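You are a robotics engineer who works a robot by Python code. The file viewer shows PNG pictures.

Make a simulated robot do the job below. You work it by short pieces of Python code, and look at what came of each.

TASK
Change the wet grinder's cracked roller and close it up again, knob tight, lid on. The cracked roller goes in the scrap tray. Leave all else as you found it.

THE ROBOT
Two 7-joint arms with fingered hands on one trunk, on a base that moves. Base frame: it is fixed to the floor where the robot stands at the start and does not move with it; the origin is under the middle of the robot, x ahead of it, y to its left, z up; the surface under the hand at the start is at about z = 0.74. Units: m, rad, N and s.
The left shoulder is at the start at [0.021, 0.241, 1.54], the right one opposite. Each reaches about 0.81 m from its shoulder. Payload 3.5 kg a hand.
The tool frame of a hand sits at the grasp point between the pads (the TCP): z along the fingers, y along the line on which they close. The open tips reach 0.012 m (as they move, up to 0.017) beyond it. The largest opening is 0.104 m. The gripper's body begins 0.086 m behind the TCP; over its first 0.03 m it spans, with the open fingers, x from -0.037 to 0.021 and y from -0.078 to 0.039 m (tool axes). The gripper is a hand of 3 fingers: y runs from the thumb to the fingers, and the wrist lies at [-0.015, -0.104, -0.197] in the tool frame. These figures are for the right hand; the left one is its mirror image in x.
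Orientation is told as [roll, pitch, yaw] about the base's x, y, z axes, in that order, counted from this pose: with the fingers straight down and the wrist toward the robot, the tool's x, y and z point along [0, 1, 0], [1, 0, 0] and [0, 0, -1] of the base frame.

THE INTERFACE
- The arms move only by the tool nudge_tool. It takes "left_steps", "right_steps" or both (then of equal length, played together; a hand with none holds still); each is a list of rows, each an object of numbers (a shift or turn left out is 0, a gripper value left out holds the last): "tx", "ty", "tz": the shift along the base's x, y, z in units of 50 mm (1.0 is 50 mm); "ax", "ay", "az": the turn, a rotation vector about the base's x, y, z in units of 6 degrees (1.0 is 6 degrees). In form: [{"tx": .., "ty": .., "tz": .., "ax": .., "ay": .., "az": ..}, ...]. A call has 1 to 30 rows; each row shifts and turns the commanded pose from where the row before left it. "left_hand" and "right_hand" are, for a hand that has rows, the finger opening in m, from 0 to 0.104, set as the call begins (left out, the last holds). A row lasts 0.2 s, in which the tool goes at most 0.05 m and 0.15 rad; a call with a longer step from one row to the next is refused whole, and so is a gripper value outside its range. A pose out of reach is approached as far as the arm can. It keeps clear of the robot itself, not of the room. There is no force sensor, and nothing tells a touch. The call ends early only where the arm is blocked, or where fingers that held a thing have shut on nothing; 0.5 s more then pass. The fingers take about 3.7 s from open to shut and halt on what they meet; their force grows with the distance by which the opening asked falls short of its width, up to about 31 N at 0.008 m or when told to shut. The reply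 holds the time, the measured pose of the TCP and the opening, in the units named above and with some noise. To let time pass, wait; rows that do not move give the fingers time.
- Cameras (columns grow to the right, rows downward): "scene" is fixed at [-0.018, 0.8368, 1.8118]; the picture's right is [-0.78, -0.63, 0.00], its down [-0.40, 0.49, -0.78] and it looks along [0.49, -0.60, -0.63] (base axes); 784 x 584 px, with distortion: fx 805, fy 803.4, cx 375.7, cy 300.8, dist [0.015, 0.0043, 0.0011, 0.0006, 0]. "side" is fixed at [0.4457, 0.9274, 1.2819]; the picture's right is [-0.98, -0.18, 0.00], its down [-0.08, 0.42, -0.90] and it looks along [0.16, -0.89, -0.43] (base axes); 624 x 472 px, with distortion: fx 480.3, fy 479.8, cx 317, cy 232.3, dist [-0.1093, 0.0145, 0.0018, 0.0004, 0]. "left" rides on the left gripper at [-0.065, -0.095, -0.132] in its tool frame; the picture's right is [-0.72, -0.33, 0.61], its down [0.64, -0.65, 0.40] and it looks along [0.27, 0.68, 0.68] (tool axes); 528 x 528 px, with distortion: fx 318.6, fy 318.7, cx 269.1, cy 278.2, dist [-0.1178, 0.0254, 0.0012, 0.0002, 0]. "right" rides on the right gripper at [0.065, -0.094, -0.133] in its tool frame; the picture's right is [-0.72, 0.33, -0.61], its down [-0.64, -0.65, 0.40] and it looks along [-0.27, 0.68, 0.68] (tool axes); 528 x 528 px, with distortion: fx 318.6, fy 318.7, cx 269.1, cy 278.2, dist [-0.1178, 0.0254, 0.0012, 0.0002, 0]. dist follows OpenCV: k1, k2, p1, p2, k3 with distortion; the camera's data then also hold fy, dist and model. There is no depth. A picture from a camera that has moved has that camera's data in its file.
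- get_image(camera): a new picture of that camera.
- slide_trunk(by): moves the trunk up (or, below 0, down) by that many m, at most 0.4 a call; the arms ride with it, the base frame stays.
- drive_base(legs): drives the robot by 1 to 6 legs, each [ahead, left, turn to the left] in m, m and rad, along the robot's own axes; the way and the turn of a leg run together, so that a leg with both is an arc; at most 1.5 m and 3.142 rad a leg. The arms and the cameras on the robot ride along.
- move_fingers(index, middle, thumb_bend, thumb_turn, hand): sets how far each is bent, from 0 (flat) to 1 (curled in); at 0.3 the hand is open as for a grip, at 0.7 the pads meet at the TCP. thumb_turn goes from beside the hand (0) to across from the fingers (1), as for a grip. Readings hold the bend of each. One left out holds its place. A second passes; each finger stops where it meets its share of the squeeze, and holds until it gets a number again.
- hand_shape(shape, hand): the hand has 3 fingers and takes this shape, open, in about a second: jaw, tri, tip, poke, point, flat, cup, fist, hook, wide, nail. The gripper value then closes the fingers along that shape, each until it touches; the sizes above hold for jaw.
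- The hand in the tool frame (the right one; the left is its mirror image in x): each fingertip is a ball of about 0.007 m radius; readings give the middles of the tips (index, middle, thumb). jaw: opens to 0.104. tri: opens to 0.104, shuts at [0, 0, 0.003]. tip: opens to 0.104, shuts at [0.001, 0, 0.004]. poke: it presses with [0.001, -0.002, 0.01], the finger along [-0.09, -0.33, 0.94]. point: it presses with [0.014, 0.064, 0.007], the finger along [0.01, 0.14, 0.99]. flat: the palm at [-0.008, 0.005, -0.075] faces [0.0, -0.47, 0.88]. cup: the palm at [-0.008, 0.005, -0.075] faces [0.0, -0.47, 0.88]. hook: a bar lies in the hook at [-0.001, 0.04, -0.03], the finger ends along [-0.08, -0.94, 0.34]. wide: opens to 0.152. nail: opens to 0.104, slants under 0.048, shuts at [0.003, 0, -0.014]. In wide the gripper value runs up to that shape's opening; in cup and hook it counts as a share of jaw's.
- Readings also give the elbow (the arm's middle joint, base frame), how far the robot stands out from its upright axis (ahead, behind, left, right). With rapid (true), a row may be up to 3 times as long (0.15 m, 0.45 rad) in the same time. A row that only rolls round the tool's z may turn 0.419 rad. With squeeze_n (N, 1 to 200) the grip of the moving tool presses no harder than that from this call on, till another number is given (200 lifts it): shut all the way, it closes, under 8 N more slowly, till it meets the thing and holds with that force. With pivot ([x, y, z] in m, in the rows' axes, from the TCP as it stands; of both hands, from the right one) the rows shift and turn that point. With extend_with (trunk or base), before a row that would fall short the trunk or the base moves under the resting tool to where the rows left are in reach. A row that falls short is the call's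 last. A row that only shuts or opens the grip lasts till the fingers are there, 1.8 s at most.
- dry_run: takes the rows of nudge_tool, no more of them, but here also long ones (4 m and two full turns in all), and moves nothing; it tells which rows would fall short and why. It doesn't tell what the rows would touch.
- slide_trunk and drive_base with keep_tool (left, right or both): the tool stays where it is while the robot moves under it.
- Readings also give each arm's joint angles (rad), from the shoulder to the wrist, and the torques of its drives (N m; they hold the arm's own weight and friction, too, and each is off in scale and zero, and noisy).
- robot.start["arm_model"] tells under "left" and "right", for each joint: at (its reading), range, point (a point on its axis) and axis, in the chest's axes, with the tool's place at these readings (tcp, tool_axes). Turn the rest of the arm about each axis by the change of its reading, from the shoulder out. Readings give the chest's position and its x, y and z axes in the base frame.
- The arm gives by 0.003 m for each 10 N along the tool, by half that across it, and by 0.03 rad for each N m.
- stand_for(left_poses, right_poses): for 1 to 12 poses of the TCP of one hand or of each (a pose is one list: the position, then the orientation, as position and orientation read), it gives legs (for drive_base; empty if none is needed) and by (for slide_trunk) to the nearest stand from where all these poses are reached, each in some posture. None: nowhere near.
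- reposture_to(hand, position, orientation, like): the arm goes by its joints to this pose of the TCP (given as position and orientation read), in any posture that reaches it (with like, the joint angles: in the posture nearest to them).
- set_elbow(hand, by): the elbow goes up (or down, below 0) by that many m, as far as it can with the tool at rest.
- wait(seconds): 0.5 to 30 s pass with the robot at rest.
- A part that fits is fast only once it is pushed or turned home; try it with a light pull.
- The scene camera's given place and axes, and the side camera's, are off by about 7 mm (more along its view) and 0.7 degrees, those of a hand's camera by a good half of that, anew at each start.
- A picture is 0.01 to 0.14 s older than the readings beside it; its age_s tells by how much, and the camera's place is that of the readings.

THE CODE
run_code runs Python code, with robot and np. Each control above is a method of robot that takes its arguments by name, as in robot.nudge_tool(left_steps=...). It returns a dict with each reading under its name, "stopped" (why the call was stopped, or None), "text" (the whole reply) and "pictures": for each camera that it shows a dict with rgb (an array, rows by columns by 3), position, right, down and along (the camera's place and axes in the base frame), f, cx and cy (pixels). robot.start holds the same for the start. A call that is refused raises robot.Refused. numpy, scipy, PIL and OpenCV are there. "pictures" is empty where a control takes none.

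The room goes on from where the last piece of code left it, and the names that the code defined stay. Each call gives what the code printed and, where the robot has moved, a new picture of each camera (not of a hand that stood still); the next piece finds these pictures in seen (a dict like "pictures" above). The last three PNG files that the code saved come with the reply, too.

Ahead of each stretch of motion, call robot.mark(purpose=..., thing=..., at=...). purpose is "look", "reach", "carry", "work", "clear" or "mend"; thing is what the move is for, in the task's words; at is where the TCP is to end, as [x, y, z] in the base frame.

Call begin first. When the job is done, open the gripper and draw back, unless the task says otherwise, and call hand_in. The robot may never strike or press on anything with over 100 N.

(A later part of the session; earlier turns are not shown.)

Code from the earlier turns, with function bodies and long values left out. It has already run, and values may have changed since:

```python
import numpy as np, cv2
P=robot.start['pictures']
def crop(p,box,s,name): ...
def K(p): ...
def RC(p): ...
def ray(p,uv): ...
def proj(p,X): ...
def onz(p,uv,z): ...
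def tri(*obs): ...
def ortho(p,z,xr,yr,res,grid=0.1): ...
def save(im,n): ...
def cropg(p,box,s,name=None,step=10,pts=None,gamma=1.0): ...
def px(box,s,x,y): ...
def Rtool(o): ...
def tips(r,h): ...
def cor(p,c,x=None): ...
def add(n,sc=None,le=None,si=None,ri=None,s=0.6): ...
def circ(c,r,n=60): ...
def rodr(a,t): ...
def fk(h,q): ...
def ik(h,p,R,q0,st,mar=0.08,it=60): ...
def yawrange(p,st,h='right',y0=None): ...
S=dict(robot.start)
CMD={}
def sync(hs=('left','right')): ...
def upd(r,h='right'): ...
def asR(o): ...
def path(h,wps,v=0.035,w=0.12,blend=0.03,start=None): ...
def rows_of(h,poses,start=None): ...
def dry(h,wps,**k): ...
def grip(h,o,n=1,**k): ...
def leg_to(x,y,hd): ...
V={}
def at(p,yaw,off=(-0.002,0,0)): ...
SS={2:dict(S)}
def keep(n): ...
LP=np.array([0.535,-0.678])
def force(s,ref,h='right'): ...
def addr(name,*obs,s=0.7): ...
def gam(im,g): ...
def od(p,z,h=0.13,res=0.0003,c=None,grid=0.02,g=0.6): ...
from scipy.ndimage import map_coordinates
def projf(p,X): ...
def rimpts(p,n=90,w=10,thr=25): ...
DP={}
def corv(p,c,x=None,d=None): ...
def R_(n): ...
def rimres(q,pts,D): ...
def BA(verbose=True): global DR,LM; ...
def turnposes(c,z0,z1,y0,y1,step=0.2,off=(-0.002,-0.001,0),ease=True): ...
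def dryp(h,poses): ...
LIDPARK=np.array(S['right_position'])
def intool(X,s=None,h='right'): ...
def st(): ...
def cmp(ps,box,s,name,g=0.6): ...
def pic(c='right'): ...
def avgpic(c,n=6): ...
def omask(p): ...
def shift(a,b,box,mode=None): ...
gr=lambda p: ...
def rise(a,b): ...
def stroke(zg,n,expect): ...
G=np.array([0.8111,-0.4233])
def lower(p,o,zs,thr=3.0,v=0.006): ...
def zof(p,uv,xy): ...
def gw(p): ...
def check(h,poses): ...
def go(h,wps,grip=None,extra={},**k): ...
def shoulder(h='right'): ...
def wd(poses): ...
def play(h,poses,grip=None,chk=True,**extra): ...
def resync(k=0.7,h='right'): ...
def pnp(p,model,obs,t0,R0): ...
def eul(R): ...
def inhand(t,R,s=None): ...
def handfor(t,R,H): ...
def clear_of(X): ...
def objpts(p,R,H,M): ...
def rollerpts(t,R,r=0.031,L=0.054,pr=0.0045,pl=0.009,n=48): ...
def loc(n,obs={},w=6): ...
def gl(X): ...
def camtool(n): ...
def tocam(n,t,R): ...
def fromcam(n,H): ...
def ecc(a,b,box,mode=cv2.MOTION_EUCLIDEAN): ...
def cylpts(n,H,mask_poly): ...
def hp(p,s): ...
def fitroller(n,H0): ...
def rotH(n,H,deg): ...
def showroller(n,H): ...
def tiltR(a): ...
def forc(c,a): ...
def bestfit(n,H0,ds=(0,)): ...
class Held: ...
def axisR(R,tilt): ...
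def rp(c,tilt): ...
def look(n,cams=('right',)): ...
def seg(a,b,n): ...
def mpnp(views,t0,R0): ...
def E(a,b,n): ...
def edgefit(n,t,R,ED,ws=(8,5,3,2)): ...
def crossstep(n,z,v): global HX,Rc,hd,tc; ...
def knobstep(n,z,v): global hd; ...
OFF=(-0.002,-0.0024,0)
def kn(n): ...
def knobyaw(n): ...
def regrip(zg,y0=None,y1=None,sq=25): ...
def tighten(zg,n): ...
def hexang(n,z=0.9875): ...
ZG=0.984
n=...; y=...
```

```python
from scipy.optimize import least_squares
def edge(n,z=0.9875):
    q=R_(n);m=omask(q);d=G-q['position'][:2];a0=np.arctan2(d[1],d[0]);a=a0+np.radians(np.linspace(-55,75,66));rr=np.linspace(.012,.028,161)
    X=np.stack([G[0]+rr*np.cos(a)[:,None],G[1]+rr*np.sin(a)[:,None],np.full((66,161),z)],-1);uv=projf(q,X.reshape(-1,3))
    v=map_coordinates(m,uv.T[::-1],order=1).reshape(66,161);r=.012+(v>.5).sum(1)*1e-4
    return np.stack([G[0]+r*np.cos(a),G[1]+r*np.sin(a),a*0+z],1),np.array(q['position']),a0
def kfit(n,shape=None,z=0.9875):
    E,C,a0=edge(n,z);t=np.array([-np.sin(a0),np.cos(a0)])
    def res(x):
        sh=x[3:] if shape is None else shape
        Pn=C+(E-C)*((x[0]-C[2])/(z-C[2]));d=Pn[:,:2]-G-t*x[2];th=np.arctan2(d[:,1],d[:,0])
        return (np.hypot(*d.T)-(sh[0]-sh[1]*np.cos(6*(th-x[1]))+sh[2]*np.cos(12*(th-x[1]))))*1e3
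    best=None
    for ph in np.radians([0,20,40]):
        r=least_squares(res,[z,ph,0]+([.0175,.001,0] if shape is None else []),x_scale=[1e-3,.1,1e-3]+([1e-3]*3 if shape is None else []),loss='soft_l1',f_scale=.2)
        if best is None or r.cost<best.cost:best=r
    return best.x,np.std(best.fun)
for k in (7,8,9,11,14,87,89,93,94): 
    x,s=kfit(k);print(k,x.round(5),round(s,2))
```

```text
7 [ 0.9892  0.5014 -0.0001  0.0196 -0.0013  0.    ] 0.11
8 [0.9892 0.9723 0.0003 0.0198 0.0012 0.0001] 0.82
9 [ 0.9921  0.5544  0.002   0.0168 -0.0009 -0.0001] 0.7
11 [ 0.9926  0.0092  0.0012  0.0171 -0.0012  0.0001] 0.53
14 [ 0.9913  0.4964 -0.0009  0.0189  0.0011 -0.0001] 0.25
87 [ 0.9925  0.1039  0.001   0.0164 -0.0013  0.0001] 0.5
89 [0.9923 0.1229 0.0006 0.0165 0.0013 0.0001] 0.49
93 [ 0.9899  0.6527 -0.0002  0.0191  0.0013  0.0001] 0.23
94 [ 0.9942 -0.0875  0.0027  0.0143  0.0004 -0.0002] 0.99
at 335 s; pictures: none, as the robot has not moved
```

```python
def edge(n,z=0.989):
    q=R_(n);m=omask(q);d=G-q['position'][:2];a0=np.arctan2(d[1],d[0]);a=a0+np.radians(np.linspace(-40,65,54));rr=np.linspace(.012,.028,321)
    X=np.stack([G[0]+rr*np.cos(a)[:,None],G[1]+rr*np.sin(a)[:,None],np.full((54,321),z)],-1);uv=projf(q,X.reshape(-1,3))
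    v=map_coordinates(m,uv.T[::-1],order=1).reshape(54,321);r=rr[np.argmax(v<.5,1)]
    return np.stack([G[0]+r*np.cos(a),G[1]+r*np.sin(a),a*0+z],1),np.array(q['position']),a0
for k in [k for k in sorted([k for k in V if isinstance(k,int)]) if 7<=k<=28 or k>=72]:
    try:
        x,s=kfit(k,[.0193,.0013,.0001],z=0.989);print(k,'z %.4f'%x[0],'ang %.1f'%(np.degrees(x[1])%60),'lat %.4f'%x[2],round(s,2),'hand %.0f'%np.degrees(SS[k]['right_orientation'][2]),SS[k]['right_position'][2], id(V[k]['right']) in DP)
    except Exception as e: print(k,e)
```

```text
7 z 0.9896 ang 58.6 lat -0.0000 0.13 hand -122 1.0207 True
8 z 0.9898 ang 57.7 lat -0.0001 0.26 hand -122 0.9844 True
9 z 0.9897 ang 55.8 lat 0.0004 0.33 hand -2 0.9846 True
10 z 0.9907 ang 26.9 lat -0.0005 0.42 hand 146 0.9861 False
11 z 0.9905 ang 27.9 lat 0.0001 0.26 hand -94 0.9863 True
12 z 0.9909 ang 31.1 lat -0.0001 0.18 hand 29 0.9885 True
13 z 0.9910 ang 28.6 lat -0.0002 0.36 hand 146 0.9869 True
14 z 0.9909 ang 28.3 lat -0.0012 0.18 hand -94 0.9866 False
15 z 0.9913 ang 28.1 lat -0.0004 0.5 hand -94 0.9867 True
16 z 0.9919 ang 30.9 lat -0.0002 0.54 hand 29 0.9876 True
17 z 0.9933 ang 27.0 lat -0.0008 0.47 hand 146 0.9878 False
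18 z 0.9923 ang 27.4 lat -0.0003 0.39 hand -94 0.986 True
19 z 0.9926 ang 29.3 lat -0.0002 0.4 hand 29 0.9884 True
20 z 0.9935 ang 27.4 lat 0.0007 0.63 hand 146 0.9906 False
21 z 0.9930 ang 27.3 lat -0.0000 0.4 hand -94 0.989 True
22 z 0.9945 ang 33.6 lat 0.0002 0.57 hand 29 0.9915 False
23 z 0.9951 ang 29.6 lat -0.0003 0.46 hand 146 0.9926 False
24 z 0.9938 ang 29.4 lat -0.0002 0.53 hand -94 0.9891 False
25 z 0.9954 ang 33.9 lat 0.0010 0.73 hand 29 0.9906 False
26 z 0.9814 ang 52.8 lat 0.0059 4.1 hand 147 0.9962 False
27 z 0.9804 ang 59.7 lat -0.0053 2.53 hand 146 1.0407 True
28 z 0.9906 ang 31.4 lat -0.0017 0.47 hand 43 0.7602 False
72 z 0.9954 ang 30.8 lat 0.0021 4.65 hand 132 0.9937 True
73 z 0.9931 ang 12.6 lat -0.0008 0.92 hand 132 0.9915 True
74 z 0.9939 ang 32.6 lat 0.0006 1.2 hand 29 0.9916 True
75 z 0.9939 ang 15.3 lat -0.0004 0.96 hand -108 0.9907 True
76 z 0.9927 ang 15.6 lat -0.0002 0.67 hand -108 0.9871 True
77 z 0.9920 ang 17.3 lat 0.0000 0.34 hand -108 0.9879 True
78 z 0.9913 ang 16.0 lat -0.0003 0.2 hand -108 0.988 True
79 z 0.9904 ang 18.6 lat -0.0002 0.19 hand -108 0.9884 True
80 z 0.9905 ang 22.2 lat -0.0004 0.31 hand 132 0.9867 True
81 z 0.9898 ang 37.1 lat -0.0004 0.14 hand 29 0.9874 True
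82 z 0.9901 ang 49.6 lat 0.0000 0.14 hand -17 0.9861 True
83 z 0.9899 ang 27.6 lat -0.0002 0.21 hand -40 0.9875 True
84 z 0.9897 ang 12.8 lat -0.0002 0.22 hand -60 0.9878 True
85 z 0.9900 ang 1.6 lat -0.0003 0.26 hand -68 0.9868 True
86 z 0.9896 ang 42.0 lat -0.0002 0.18 hand -77 0.9874 True
87 z 0.9897 ang 33.3 lat -0.0001 0.17 hand -88 0.9868 True
88 z 0.9898 ang 23.2 lat -0.0001 0.2 hand -100 0.9871 True
89 z 0.9896 ang 5.7 lat -0.0004 0.2 hand -120 0.9873 True
90 z 0.9895 ang 51.0 lat 0.0003 0.32 hand -137 0.9868 True
91 z 0.9901 ang 57.9 lat -0.0011 0.31 hand -146 0.9873 True
92 z 0.9897 ang 36.9 lat -0.0004 0.27 hand -154 0.9879 True
93 z 0.9897 ang 37.1 lat -0.0005 0.16 hand 31 0.9895 True
94 z 0.9892 ang 31.5 lat 0.0002 1.19 hand 31 0.9813 True
95 z 0.9886 ang 13.7 lat 0.0008 1.41 hand 12 0.981 True
96 z 0.9886 ang 58.1 lat 0.0008 1.44 hand -8 0.9817 True
97 z 0.9890 ang 49.1 lat 0.0003 1.41 hand -28 0.9831 True
98 z 0.9891 ang 35.7 lat 0.0012 1.5 hand -35 0.9821 True
99 z 0.9889 ang 32.0 lat 0.0003 1.44 hand -42 0.9813 True
at 335 s; pictures: none, as the robot has not moved
```

```python
print({k:gl(v).round(4) for k,v in LM.items()})
cropg(R_(99),(190,260,350,420),5,'a.png',20,gamma=0.55)
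cmp([R_(8),R_(89),R_(93)],(190,270,330,410),4,'b.png',0.5)
```

```text
{'bd1': array([-0.3616,  0.4312,  0.749 ]), 'bd2': array([-0.3336,  0.5658,  0.7497]), 'bd3': array([-0.1191,  0.5212,  0.7478]), 'bd4': array([-0.1474,  0.3876,  0.7494]), 'blF_in': array([0.0683, 0.0028, 0.8838]), 'blF_in2': array([ 0.0685, -0.0024,  0.8828]), 'blF_out': array([0.1037, 0.0023, 0.8815]), 'blN_in': array([-0.0686,  0.0025,  0.8828]), 'cr1': array([-0.3887,  0.8459,  0.7428]), 'cr2': array([-0.3527,  0.9283,  0.7437]), 'cr3': array([-0.2776,  0.8947,  0.7395]), 'lk': array([-0.0001, -0.0001,  1.0252]), 'ok': array([0.0001, 0.0002, 0.9884]), 'padL1': array([-0.0057,  0.0776,  0.9315]), 'padL2': array([0.0066, 0.0775, 0.9338]), 'pinA': array([-0.2489,  0.2252,  0.8043]), 'pinAb': array([-0.2494,  0.2248,  0.7799]), 'pinB': array([-0.1737,  0.4277,  0.856 ]), 'pinC': array([-0.3072,  0.5254,  0.8529]), 'pinO': array([-0.0008,  0.0939,  0.9004]), 'railFL': array([0.0354, 0.0923, 0.8816]), 'railFR': array([ 0.036 , -0.0929,  0.8808]), 'railNL': array([-0.0353,  0.0924,  0.8807]), 'railNR': array([-0.0356, -0.0922,  0.882 ]), 'slotA': array([-0.0111,  0.0907,  0.9141]), 'slotB': array([0.011 , 0.0906, 0.9141]), 'spP': array([-0.3199,  0.9038,  0.7796]), 'stud': array([-0.    , -0.0008,  0.9773]), 'tc': array([-0.4056, -0.3962,  0.7352]), 'tr1': array([-0.0252,  0.2225,  0.7838]), 'tr2': array([0.1048, 0.2206, 0.7825]), 'tr3': array([0.1068, 0.383 , 0.7834]), 'tr4': array([-0.0217,  0.3847,  0.7832]), 'wh1': array([-0.087 ,  0.5435,  0.742 ]), 'yF1': array([0.1031, 0.0056, 0.965 ]), 'yF2': array([ 0.1033, -0.0049,  0.9653]), 'yL1': array([-0.0064,  0.0773,  0.9644]), 'yL2': array([0.0062, 0.0774, 0.9644]), 'yN1': array([-0.1033,  0.0053,  0.9643]), 'yN2': array([-0.1031, -0.0061,  0.964 ]),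 'yR1': array([-0.0066, -0.0774,  0.9644]), 'yR2': array([ 0.0065, -0.0775,  0.9642])}
at 335 s; pictures: a.png, b.png
```

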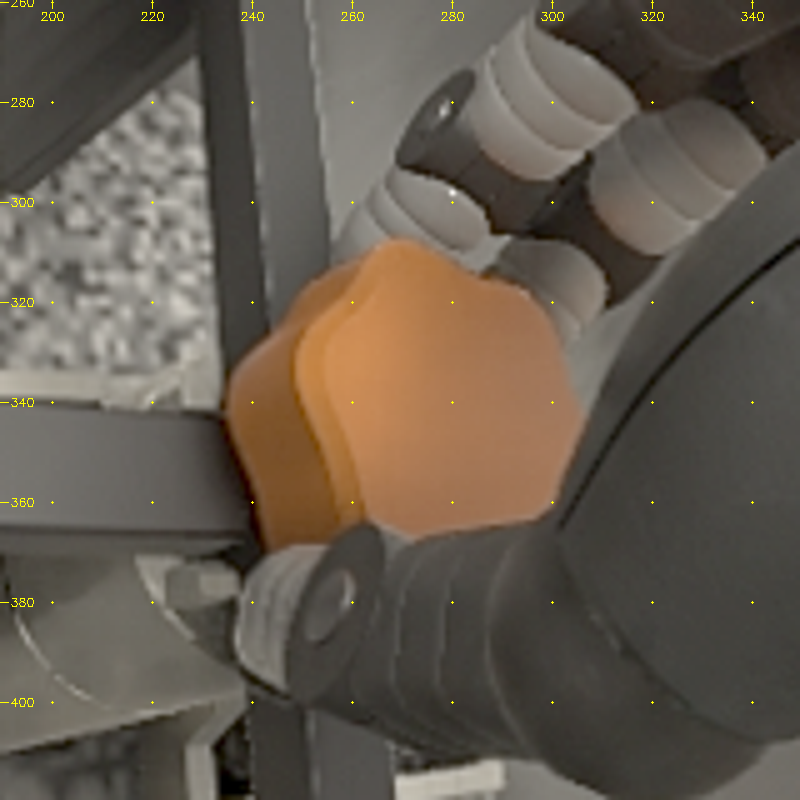

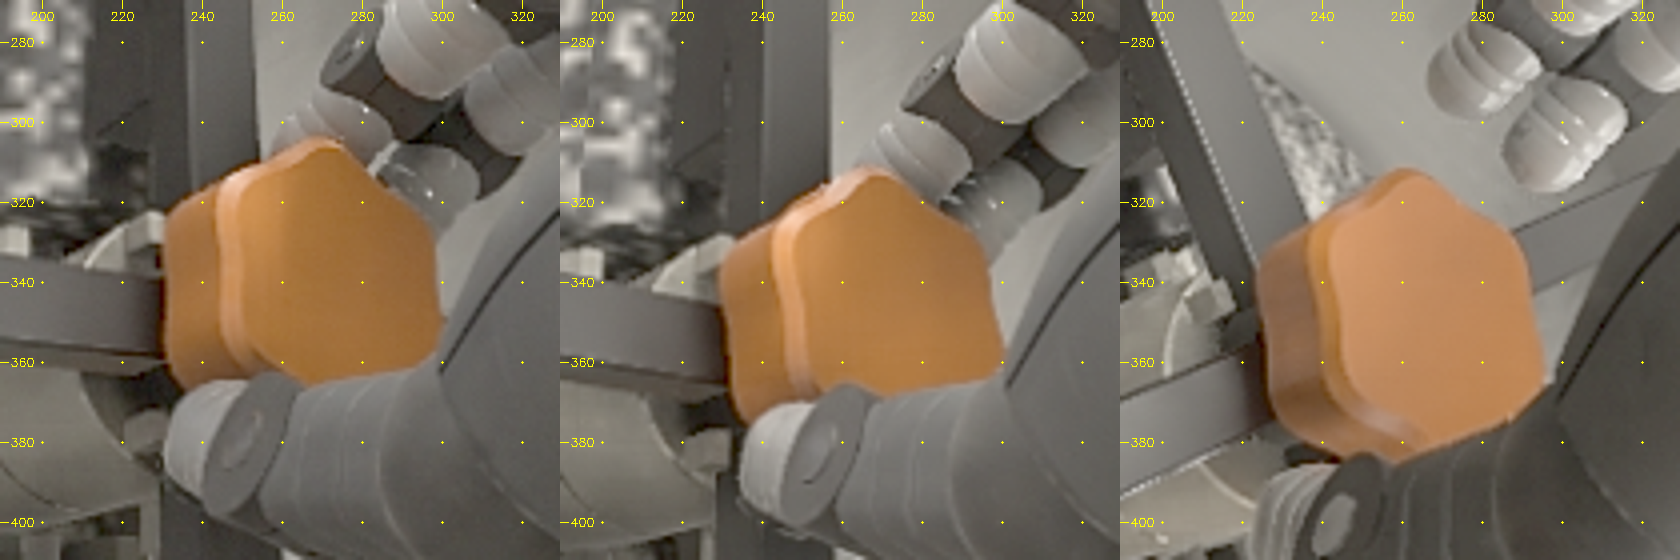

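```python
robot.mark(purpose='work',thing='orange knob (tighten)',at=[G[0],G[1],0.982])
last=hexang(n-1)[2]
for y1 in (-1.0,-1.25,-1.5,-1.75):
    play('right',turnposes(G,ZG,ZG,y,y1,0.09,OFF)); y=y1
    kn(n); h=hexang(n); print(n,h, S['right_joint torques'], S['right_opening'],S['right_fingertips']); n+=1
    if h[1]>20 or last-h[2]<4: break
    last=h[2]
cmp([R_(k) for k in range(n-4,n)],(180,230,380,400),2,'a.png')
st()
```

```text
t 335.7 stopped: None | right [0.8164, -0.4212, 0.9837] [0.0, -0.001, -0.975] open 0.0244 elbow [0.4789, -0.4027, 1.1007] chest [0.2092, -0.2042, 1.3817]
{"right joints allow a turn about the tool's z of": [1.745, -3.316]}
view 100 [-0.001   0.0004 -0.0004 -0.0002  0.0001 -0.0002] rim 35 0.2 []
knob top [ 0.0008 -0.      0.9869]
100 (np.float64(-55.9), np.float64(15.9), np.float64(-39.9)) [5.63, 8.83, 2.88, 3.89, -1.31, -1.0, 0.24] 0.0244 [[0.006, 0.0193, 0.0038], [-0.011, 0.0208, 0.0038], [-0.0043, -0.0255, 0.0027]]
t 337.9 stopped: None | right [0.821, -0.4296, 0.9813] [0.007, -0.005, -1.248] open 0.0165 elbow [0.501, -0.3812, 1.1138] chest [0.2109, -0.2058, 1.3809]
{"right joints allow a turn about the tool's z of": [1.396, -3.491]}
view 101 [ 0.0008 -0.0012  0.0012  0.0013  0.0003  0.0004] rim 16 0.16 []
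knob top [-0.0057  0.0025  0.9661]
101 (np.float64(-71.5), np.float64(-9.2), np.float64(-80.7)) [5.21, -3.23, -1.2, 3.47, 0.69, -2.73, -0.63] 0.0165 [[0.0051, 0.0106, 0.0014], [-0.0104, 0.0139, 0.0031], [0.0126, 0.0102, -0.0105]]
t 339.1 stopped: None | right [0.8159, -0.4358, 0.9852] [0.014, -0.012, -1.503] open 0.0023 elbow [0.5198, -0.3631, 1.1234] chest [0.2092, -0.2075, 1.3805]
{"right joints allow a turn about the tool's z of": [1.222, -3.84]}
view 102 [-0.0006 -0.001   0.     -0.0002 -0.0003 -0.0003] rim 27 0.12 []
knob top [ 0.0001 -0.0001  0.9761]
102 (np.float64(-86.1), np.float64(0.7), np.float64(-85.4)) [9.64, -10.05, -3.87, 3.04, 2.27, -1.93, -0.41] 0.0023 [[0.0055, 0.008, 0.0039], [-0.0143, 0.0089, 0.0037], [0.015, 0.0086, -0.006]]
t 340.4 stopped: None | right [0.8138, -0.4391, 0.9839] [0.008, -0.01, -1.752] open 0.0017 elbow [0.5416, -0.3481, 1.1419] chest [0.2087, -0.2067, 1.3808]
{"right joints allow a turn about the tool's z of": [1.047, -4.014]}
view 103 [-0.003  -0.0014  0.001   0.0004 -0.0004 -0.    ] rim 33 0.15 []
knob top [-0.0006  0.0007  0.9773]
103 (np.float64(-100.4), np.float64(3.9), np.float64(-96.5)) [12.57, -12.7, -4.19, 3.55, 2.74, -1.17, -0.42] 0.0017 [[0.006, 0.007, 0.0036], [-0.0093, 0.009, 0.0061], [0.014, 0.0084, -0.0063]]
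cmd [ 0.8126 -0.426   0.984 ] G in tool [-0.0055 -0.015  -0.0047] tips [[0.006, 0.007, 0.0036], [-0.0093, 0.009, 0.0061], [0.014, 0.0084, -0.0063]] 
q [0.574, 0.175, 0.483, 1.257, -0.794, -1.906, 1.62] tq [12.57, -12.7, -4.19, 3.55, 2.74, -1.17, -0.42]
at 340 s; pictures: scene, right, side, a.png
```

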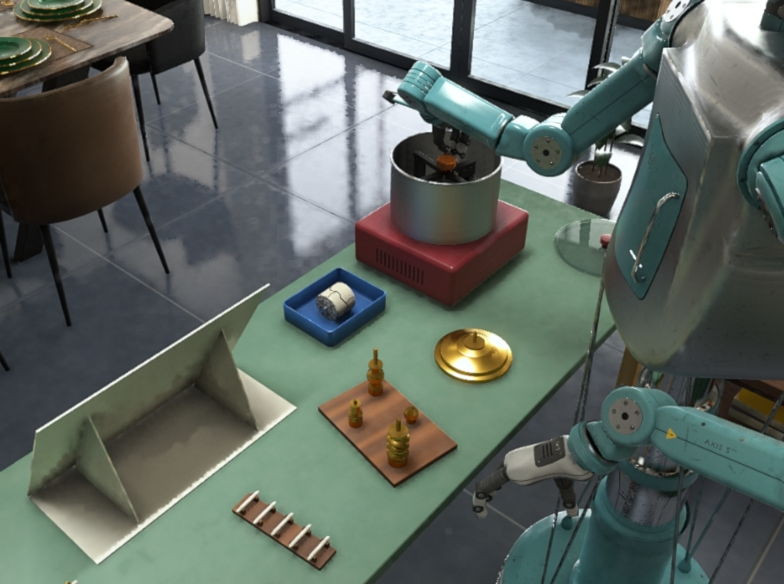

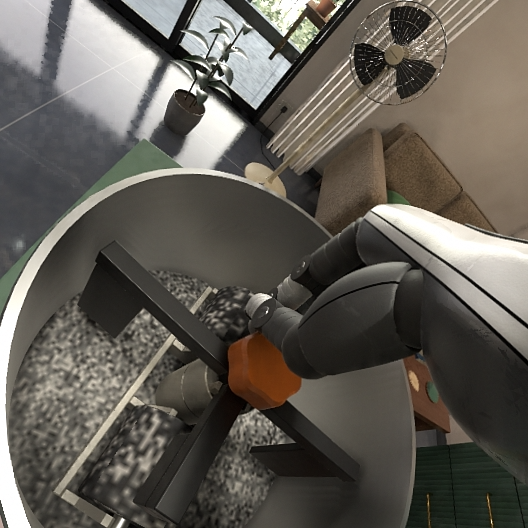

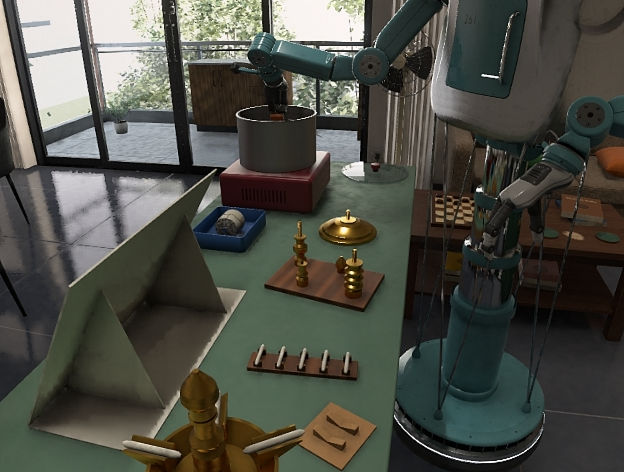

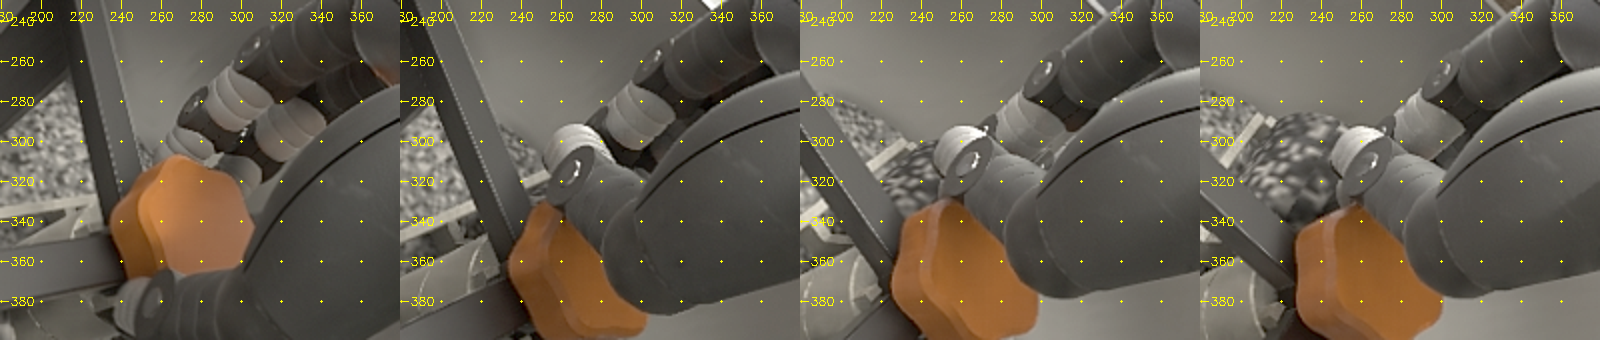

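```python
print('side force',force(S,SS[88]), force(SS[101],SS[86]))
robot.mark(purpose='mend',thing='orange knob (fingers slipped off)',at=[G[0],G[1],1.01])
pm=np.array(S['right_position'])
play('right',[((CMD['right'][0]+pm)/2,asR(y)),(pm+[0,-0.001,0.002],asR(y)),(pm+[0,-0.001,0.012],asR(y)),(pm+[0,0,0.022],asR(y))],chk=False)
print(CMD['right'][0],force(S,SS[88]))
resync(0.8)
go('right',[(at([*G,1.008],y,OFF),y)],grip=0.06,v=0.015)
look(n,('right','scene')); print(n,hexang(n),kfit(n,[.0193,.0013,.0001],z=0.989)); n+=1
st()
```

```text
side force [  2.8 -20.2   3.1] [18.6 -8.8  3.4]
t 341.9 stopped: stopped in row 4 (right hand): the held thing left the tool; the commanded pose is now the measured one | right [0.814, -0.4389, 1.0023] [-0.002, 0.003, -1.747] open 0.0002 elbow [0.5454, -0.3514, 1.1444] chest [0.2075, -0.2047, 1.381]
{"right joints allow a turn about the tool's z of": [1.222, -4.189], 'stopped in row 4 (right hand)': 'the held thing left the tool; the commanded pose is now the measured one'}
Traceback (most recent call last):
  File "code117", line 4, in <module>
    play('right',[((CMD['right'][0]+pm)/2,asR(y)),(pm+[0,-0.001,0.002],asR(y)),(pm+[0,-0.001,0.012],asR(y)),(pm+[0,0,0.022],asR(y))],chk=False)
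    ~~~~^^^^^^^^^^^^^^^^^^^^^^^^^^^^^^^^^^^^^^^^^^^^^^^^^^^^^^^^^^^^^^^^^^^^^^^^^^^^^^^^^^^^^^^^^^^^^^^^^^^^^^^^^^^^^^^^^^^^^^^^^^^^^^^^^^^^^^^
  File "code51", line 13, in play
    sync([h]);raise RuntimeError('ended early, err %.4f'%err)
              ^^^^^^^^^^^^^^^^^^^^^^^^^^^^^^^^^^^^^^^^^^^^^^^
RuntimeError: ended early, err 0.0036
at 342 s; pictures: scene, right, side
```

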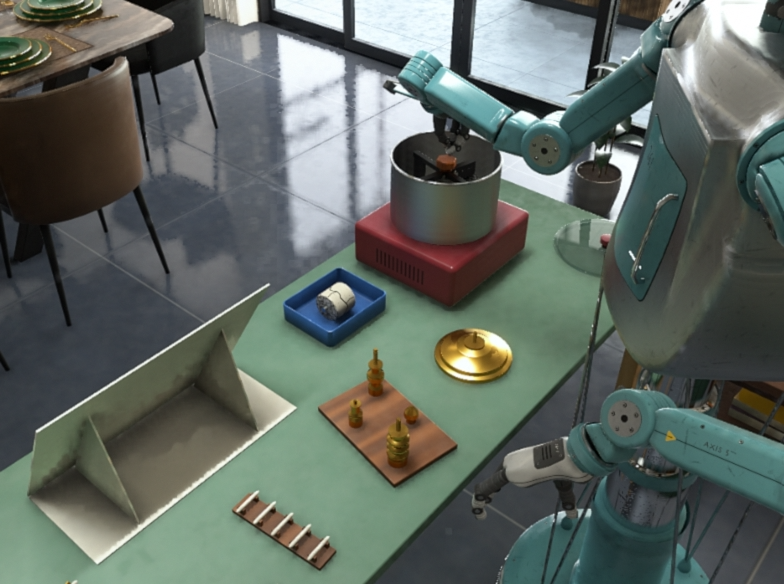

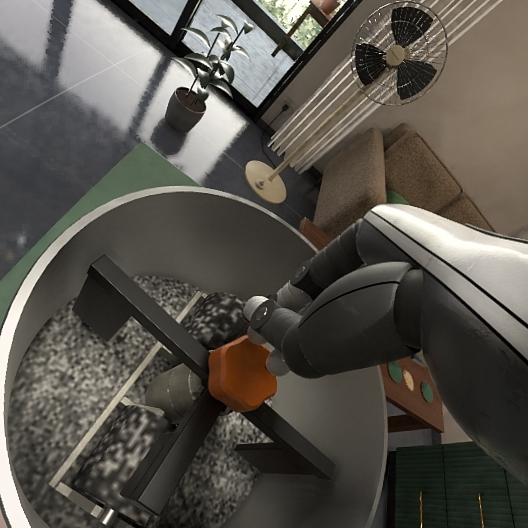

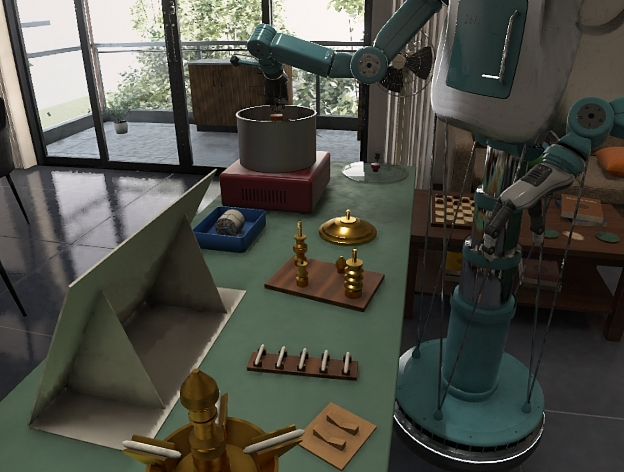

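```python
look(n,('right','scene')); n+=1
def topview(k,z=0.9885,R=0.032,N=320):
    q=R_(k);g=np.linspace(-R,R,N);X,Y=np.meshgrid(g,-g)
    uv=projf(q,np.stack([G[0]+X,G[1]+Y,X*0+z],-1).reshape(-1,3)).reshape(N,N,2).astype(np.float32)
    im=cv2.remap(np.asarray(q['rgb']).astype(np.uint8),uv[...,0],uv[...,1],cv2.INTER_CUBIC)
    im=(255*(im/255.)**.55).astype(np.uint8)
    for a in range(0,360,10):
        r0,r1=(.024 if a%30==0 else .026),.028
        c,s=np.cos(np.radians(a)),-np.sin(np.radians(a));f=N/2/R
        cv2.line(im,(int(N/2+r0*f*c),int(N/2+r0*f*s)),(int(N/2+r1*f*c),int(N/2+r1*f*s)),(255,255,0) if a%60 else (0,255,255),1)
    cv2.putText(im,str(k),(5,15),0,.5,(255,255,0),1);cv2.circle(im,(N//2,N//2),2,(0,255,255),-1)
    return im
save(np.vstack([np.hstack([topview(k,N=400) for k in ks]) for ks in ((7,93,99,100),(101,102,103,104))]),'a.png')
```

```text
view 104 [ 0.     -0.0005 -0.0004 -0.0001  0.0002 -0.0012] rim 39 0.15 []
at 342 s; pictures: a.png
```

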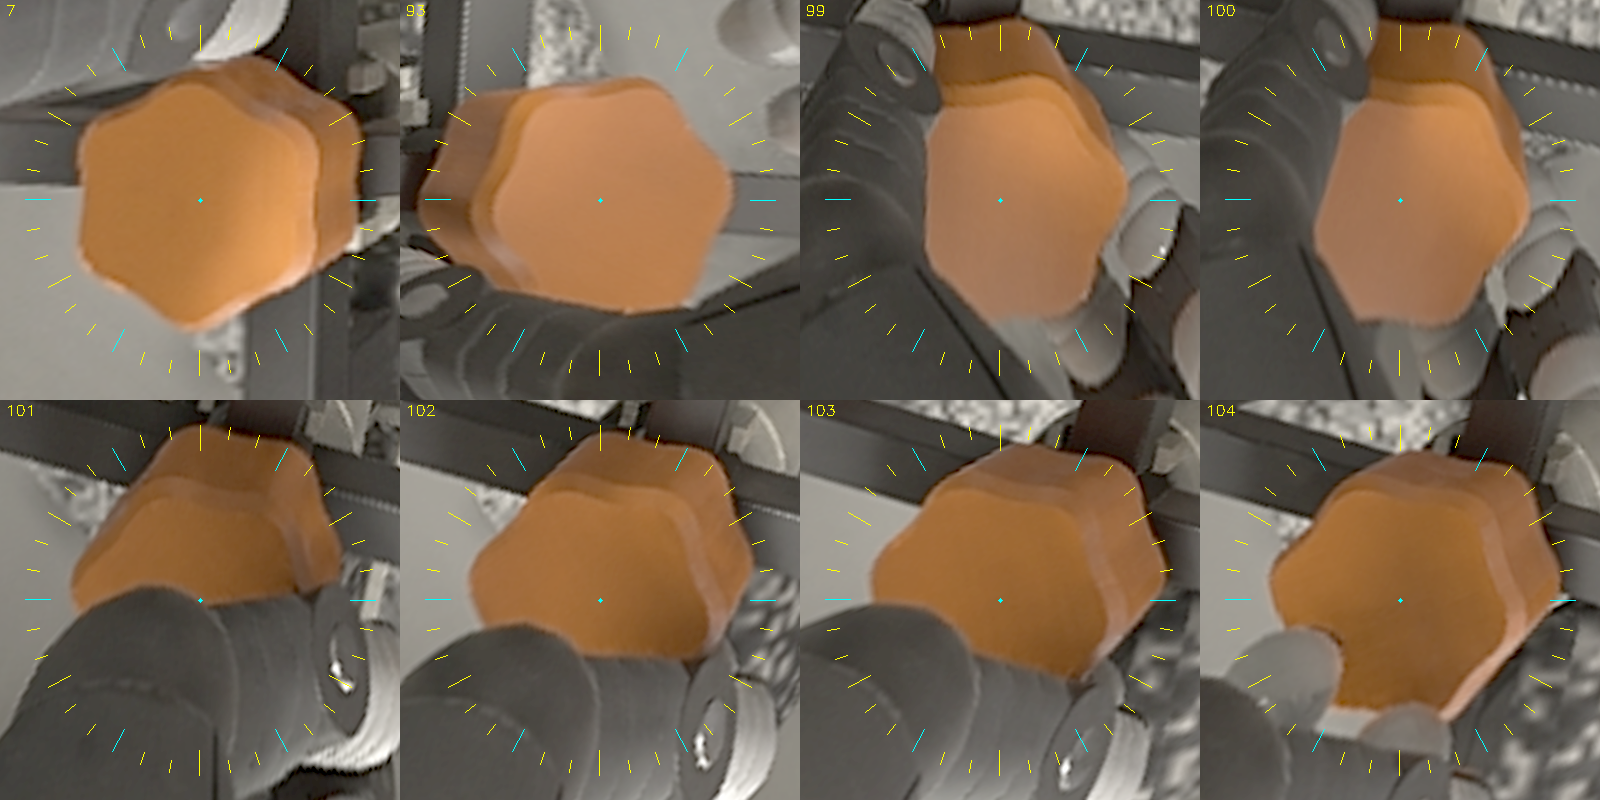

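```python
pts=np.array([LM[k] for k in LM if k[:1]=='y' or k.startswith(('rail','slot','pinO','bl','pad'))])
cropg(R_(104),(0,180,400,528),3,'a.png',40,pts=pts,gamma=0.6)
print(LIDPARK,LP)
for k in (2,3,4,5,6): print(k,SS[k]['right_position'],SS[k]['right_orientation'],SS[k]['right_opening'],SS[k]['robot x, y, heading'],SS[k]['chest position'])
save(np.hstack([np.asarray(V[k]['right']['rgb']).astype(np.uint8) for k in (2,3,6)]),'b.png')
wps=[([0.808,-0.442,1.045],-1.65),([0.66,-0.57,1.05],-0.7),([LP[0]+0.02,LP[1]+0.015,0.93],-0.05),([LIDPARK[0],LIDPARK[1],0.82],0.0)]
ps=path('right',wps);print(len(ps));check('right',ps);print(wd(ps))
```

```text
[ 0.5331 -0.6768  0.7686] [ 0.535 -0.678]
2 [0.8134, -0.4236, 1.0494] [-0.002, -0.003, 0.002] 0.06 [0.209, -0.2198, 0.6] [0.2155, -0.2131, 1.3814]
3 [0.8136, -0.4233, 1.0189] [-0.004, -0.004, 0.002] 0.0243 [0.2089, -0.2197, 0.6] [0.2155, -0.2131, 1.3814]
4 [0.8141, -0.4233, 1.0709] [-0.002, -0.004, 0.002] 0.0211 [0.2089, -0.2198, 0.6] [0.2156, -0.2154, 1.3803]
5 [0.5324, -0.6777, 0.7776] [-0.003, 0.003, 0.001] 0.0212 [0.209, -0.2197, 0.6] [0.2156, -0.2145, 1.3803]
6 [0.5331, -0.6768, 0.7686] [-0.005, 0.003, 0.001] 0.0212 [0.2089, -0.2197, 0.6] [0.2152, -0.2142, 1.3804]
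19
[0.484 0.458 0.428 0.398 0.369 0.343 0.32  0.301 0.286 0.281 0.288 0.304 0.326 0.352 0.382 0.408 0.434 0.462 0.476]
at 342 s; pictures: scene, side, a.png, b.png
```

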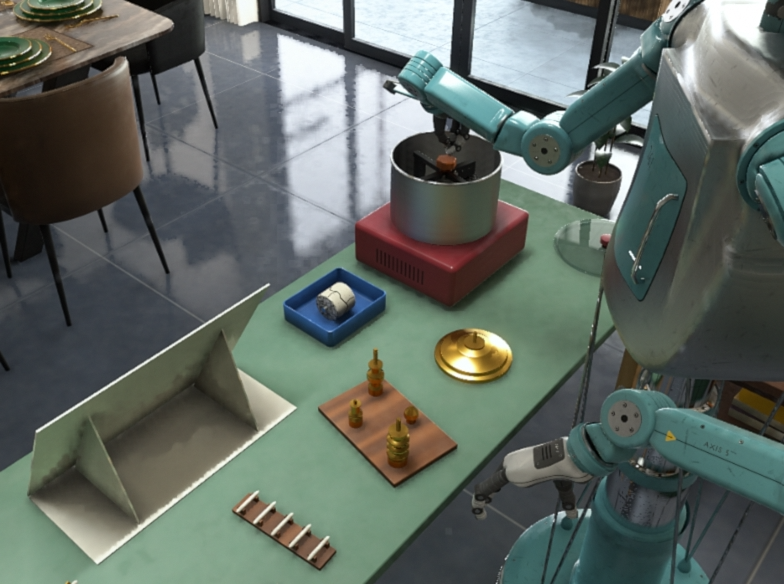

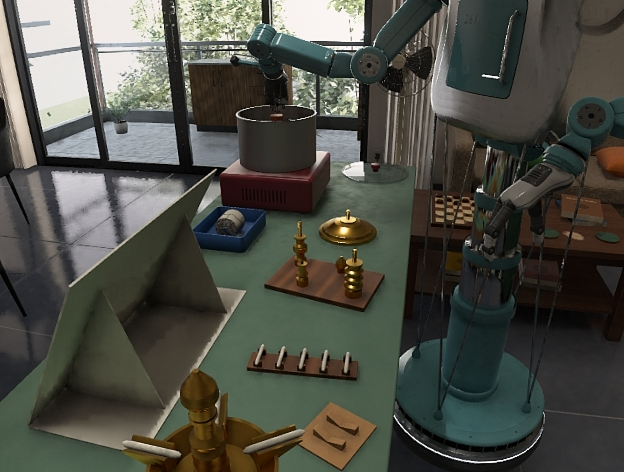

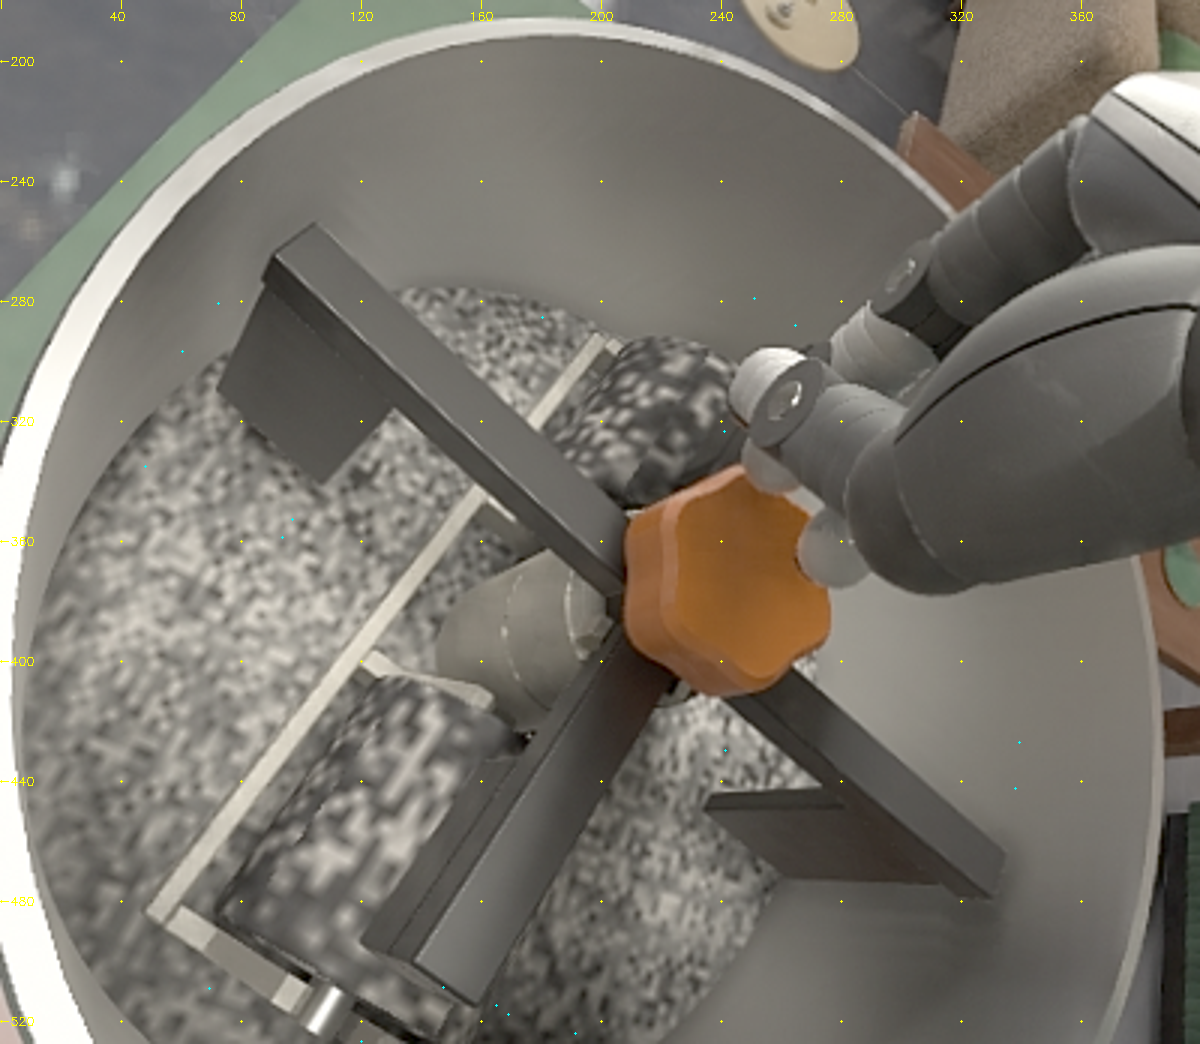

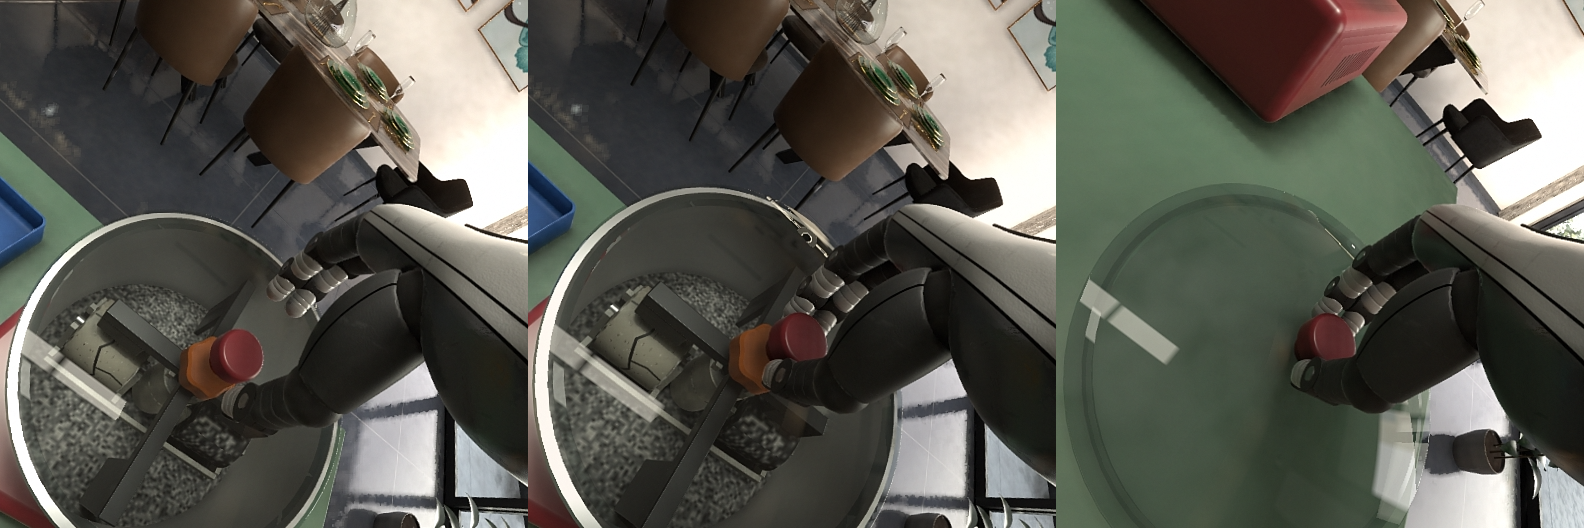

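```python
def top2(k,z,R,N,cam='right',p=None,lab=None):
    q=R_(k) if p is None else p;g=np.linspace(-R,R,N);X,Y=np.meshgrid(g,-g)
    uv=projf(q,np.stack([G[0]+X,G[1]+Y,X*0+z],-1).reshape(-1,3)).reshape(N,N,2).astype(np.float32)
    im=cv2.remap(np.asarray(q['rgb']).astype(np.uint8),uv[...,0],uv[...,1],cv2.INTER_CUBIC)
    im=(255*(im/255.)**.55).astype(np.uint8);f=N/2/R
    for key in LM:
        if key[0]=='y' and abs(z-.9644)<.002: d=LM[key][:2]-G;cv2.circle(im,(int(N/2+d[0]*f),int(N/2-d[1]*f)),2,(0,255,255),-1)
    cv2.putText(im,str(lab or k),(5,15),0,.5,(255,255,0),1);cv2.circle(im,(N//2,N//2),2,(0,255,255),-1)
    return im
save(np.vstack([np.hstack([top2(k,.9644,.12,400) for k in ks]) for ks in ((8,79,86,89),(92,93,96,97),(99,100,101,104))]),'a.png')
ks=[k for k in sorted([k for k in V if isinstance(k,int)]) if 'scene' in V[k]];print(ks)
save(np.vstack([np.hstack([cropg(p,(345,120,545,320),2.6,None,40,gamma=.7) for p in ps_]) for ps_ in ((P['scene'],V[87]['scene'],V[93]['scene']),(V[97]['scene'],V[100]['scene'],V[104]['scene']))]),'b.png')
```

```text
[1, 2, 3, 4, 5, 6, 7, 8, 9, 10, 11, 12, 13, 14, 16, 17, 19, 20, 22, 23, 25, 26, 27, 28, 29, 30, 32, 33, 34, 35, 36, 37, 39, 40, 41, 42, 43, 48, 50, 51, 52, 58, 59, 60, 61, 70, 74, 75, 76, 77, 78, 79, 80, 81, 82, 83, 84, 85, 86, 87, 88, 89, 90, 91, 92, 93, 94, 95, 96, 97, 98, 99, 100, 101, 102, 103, 104]
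at 342 s; pictures: a.png, b.png
```

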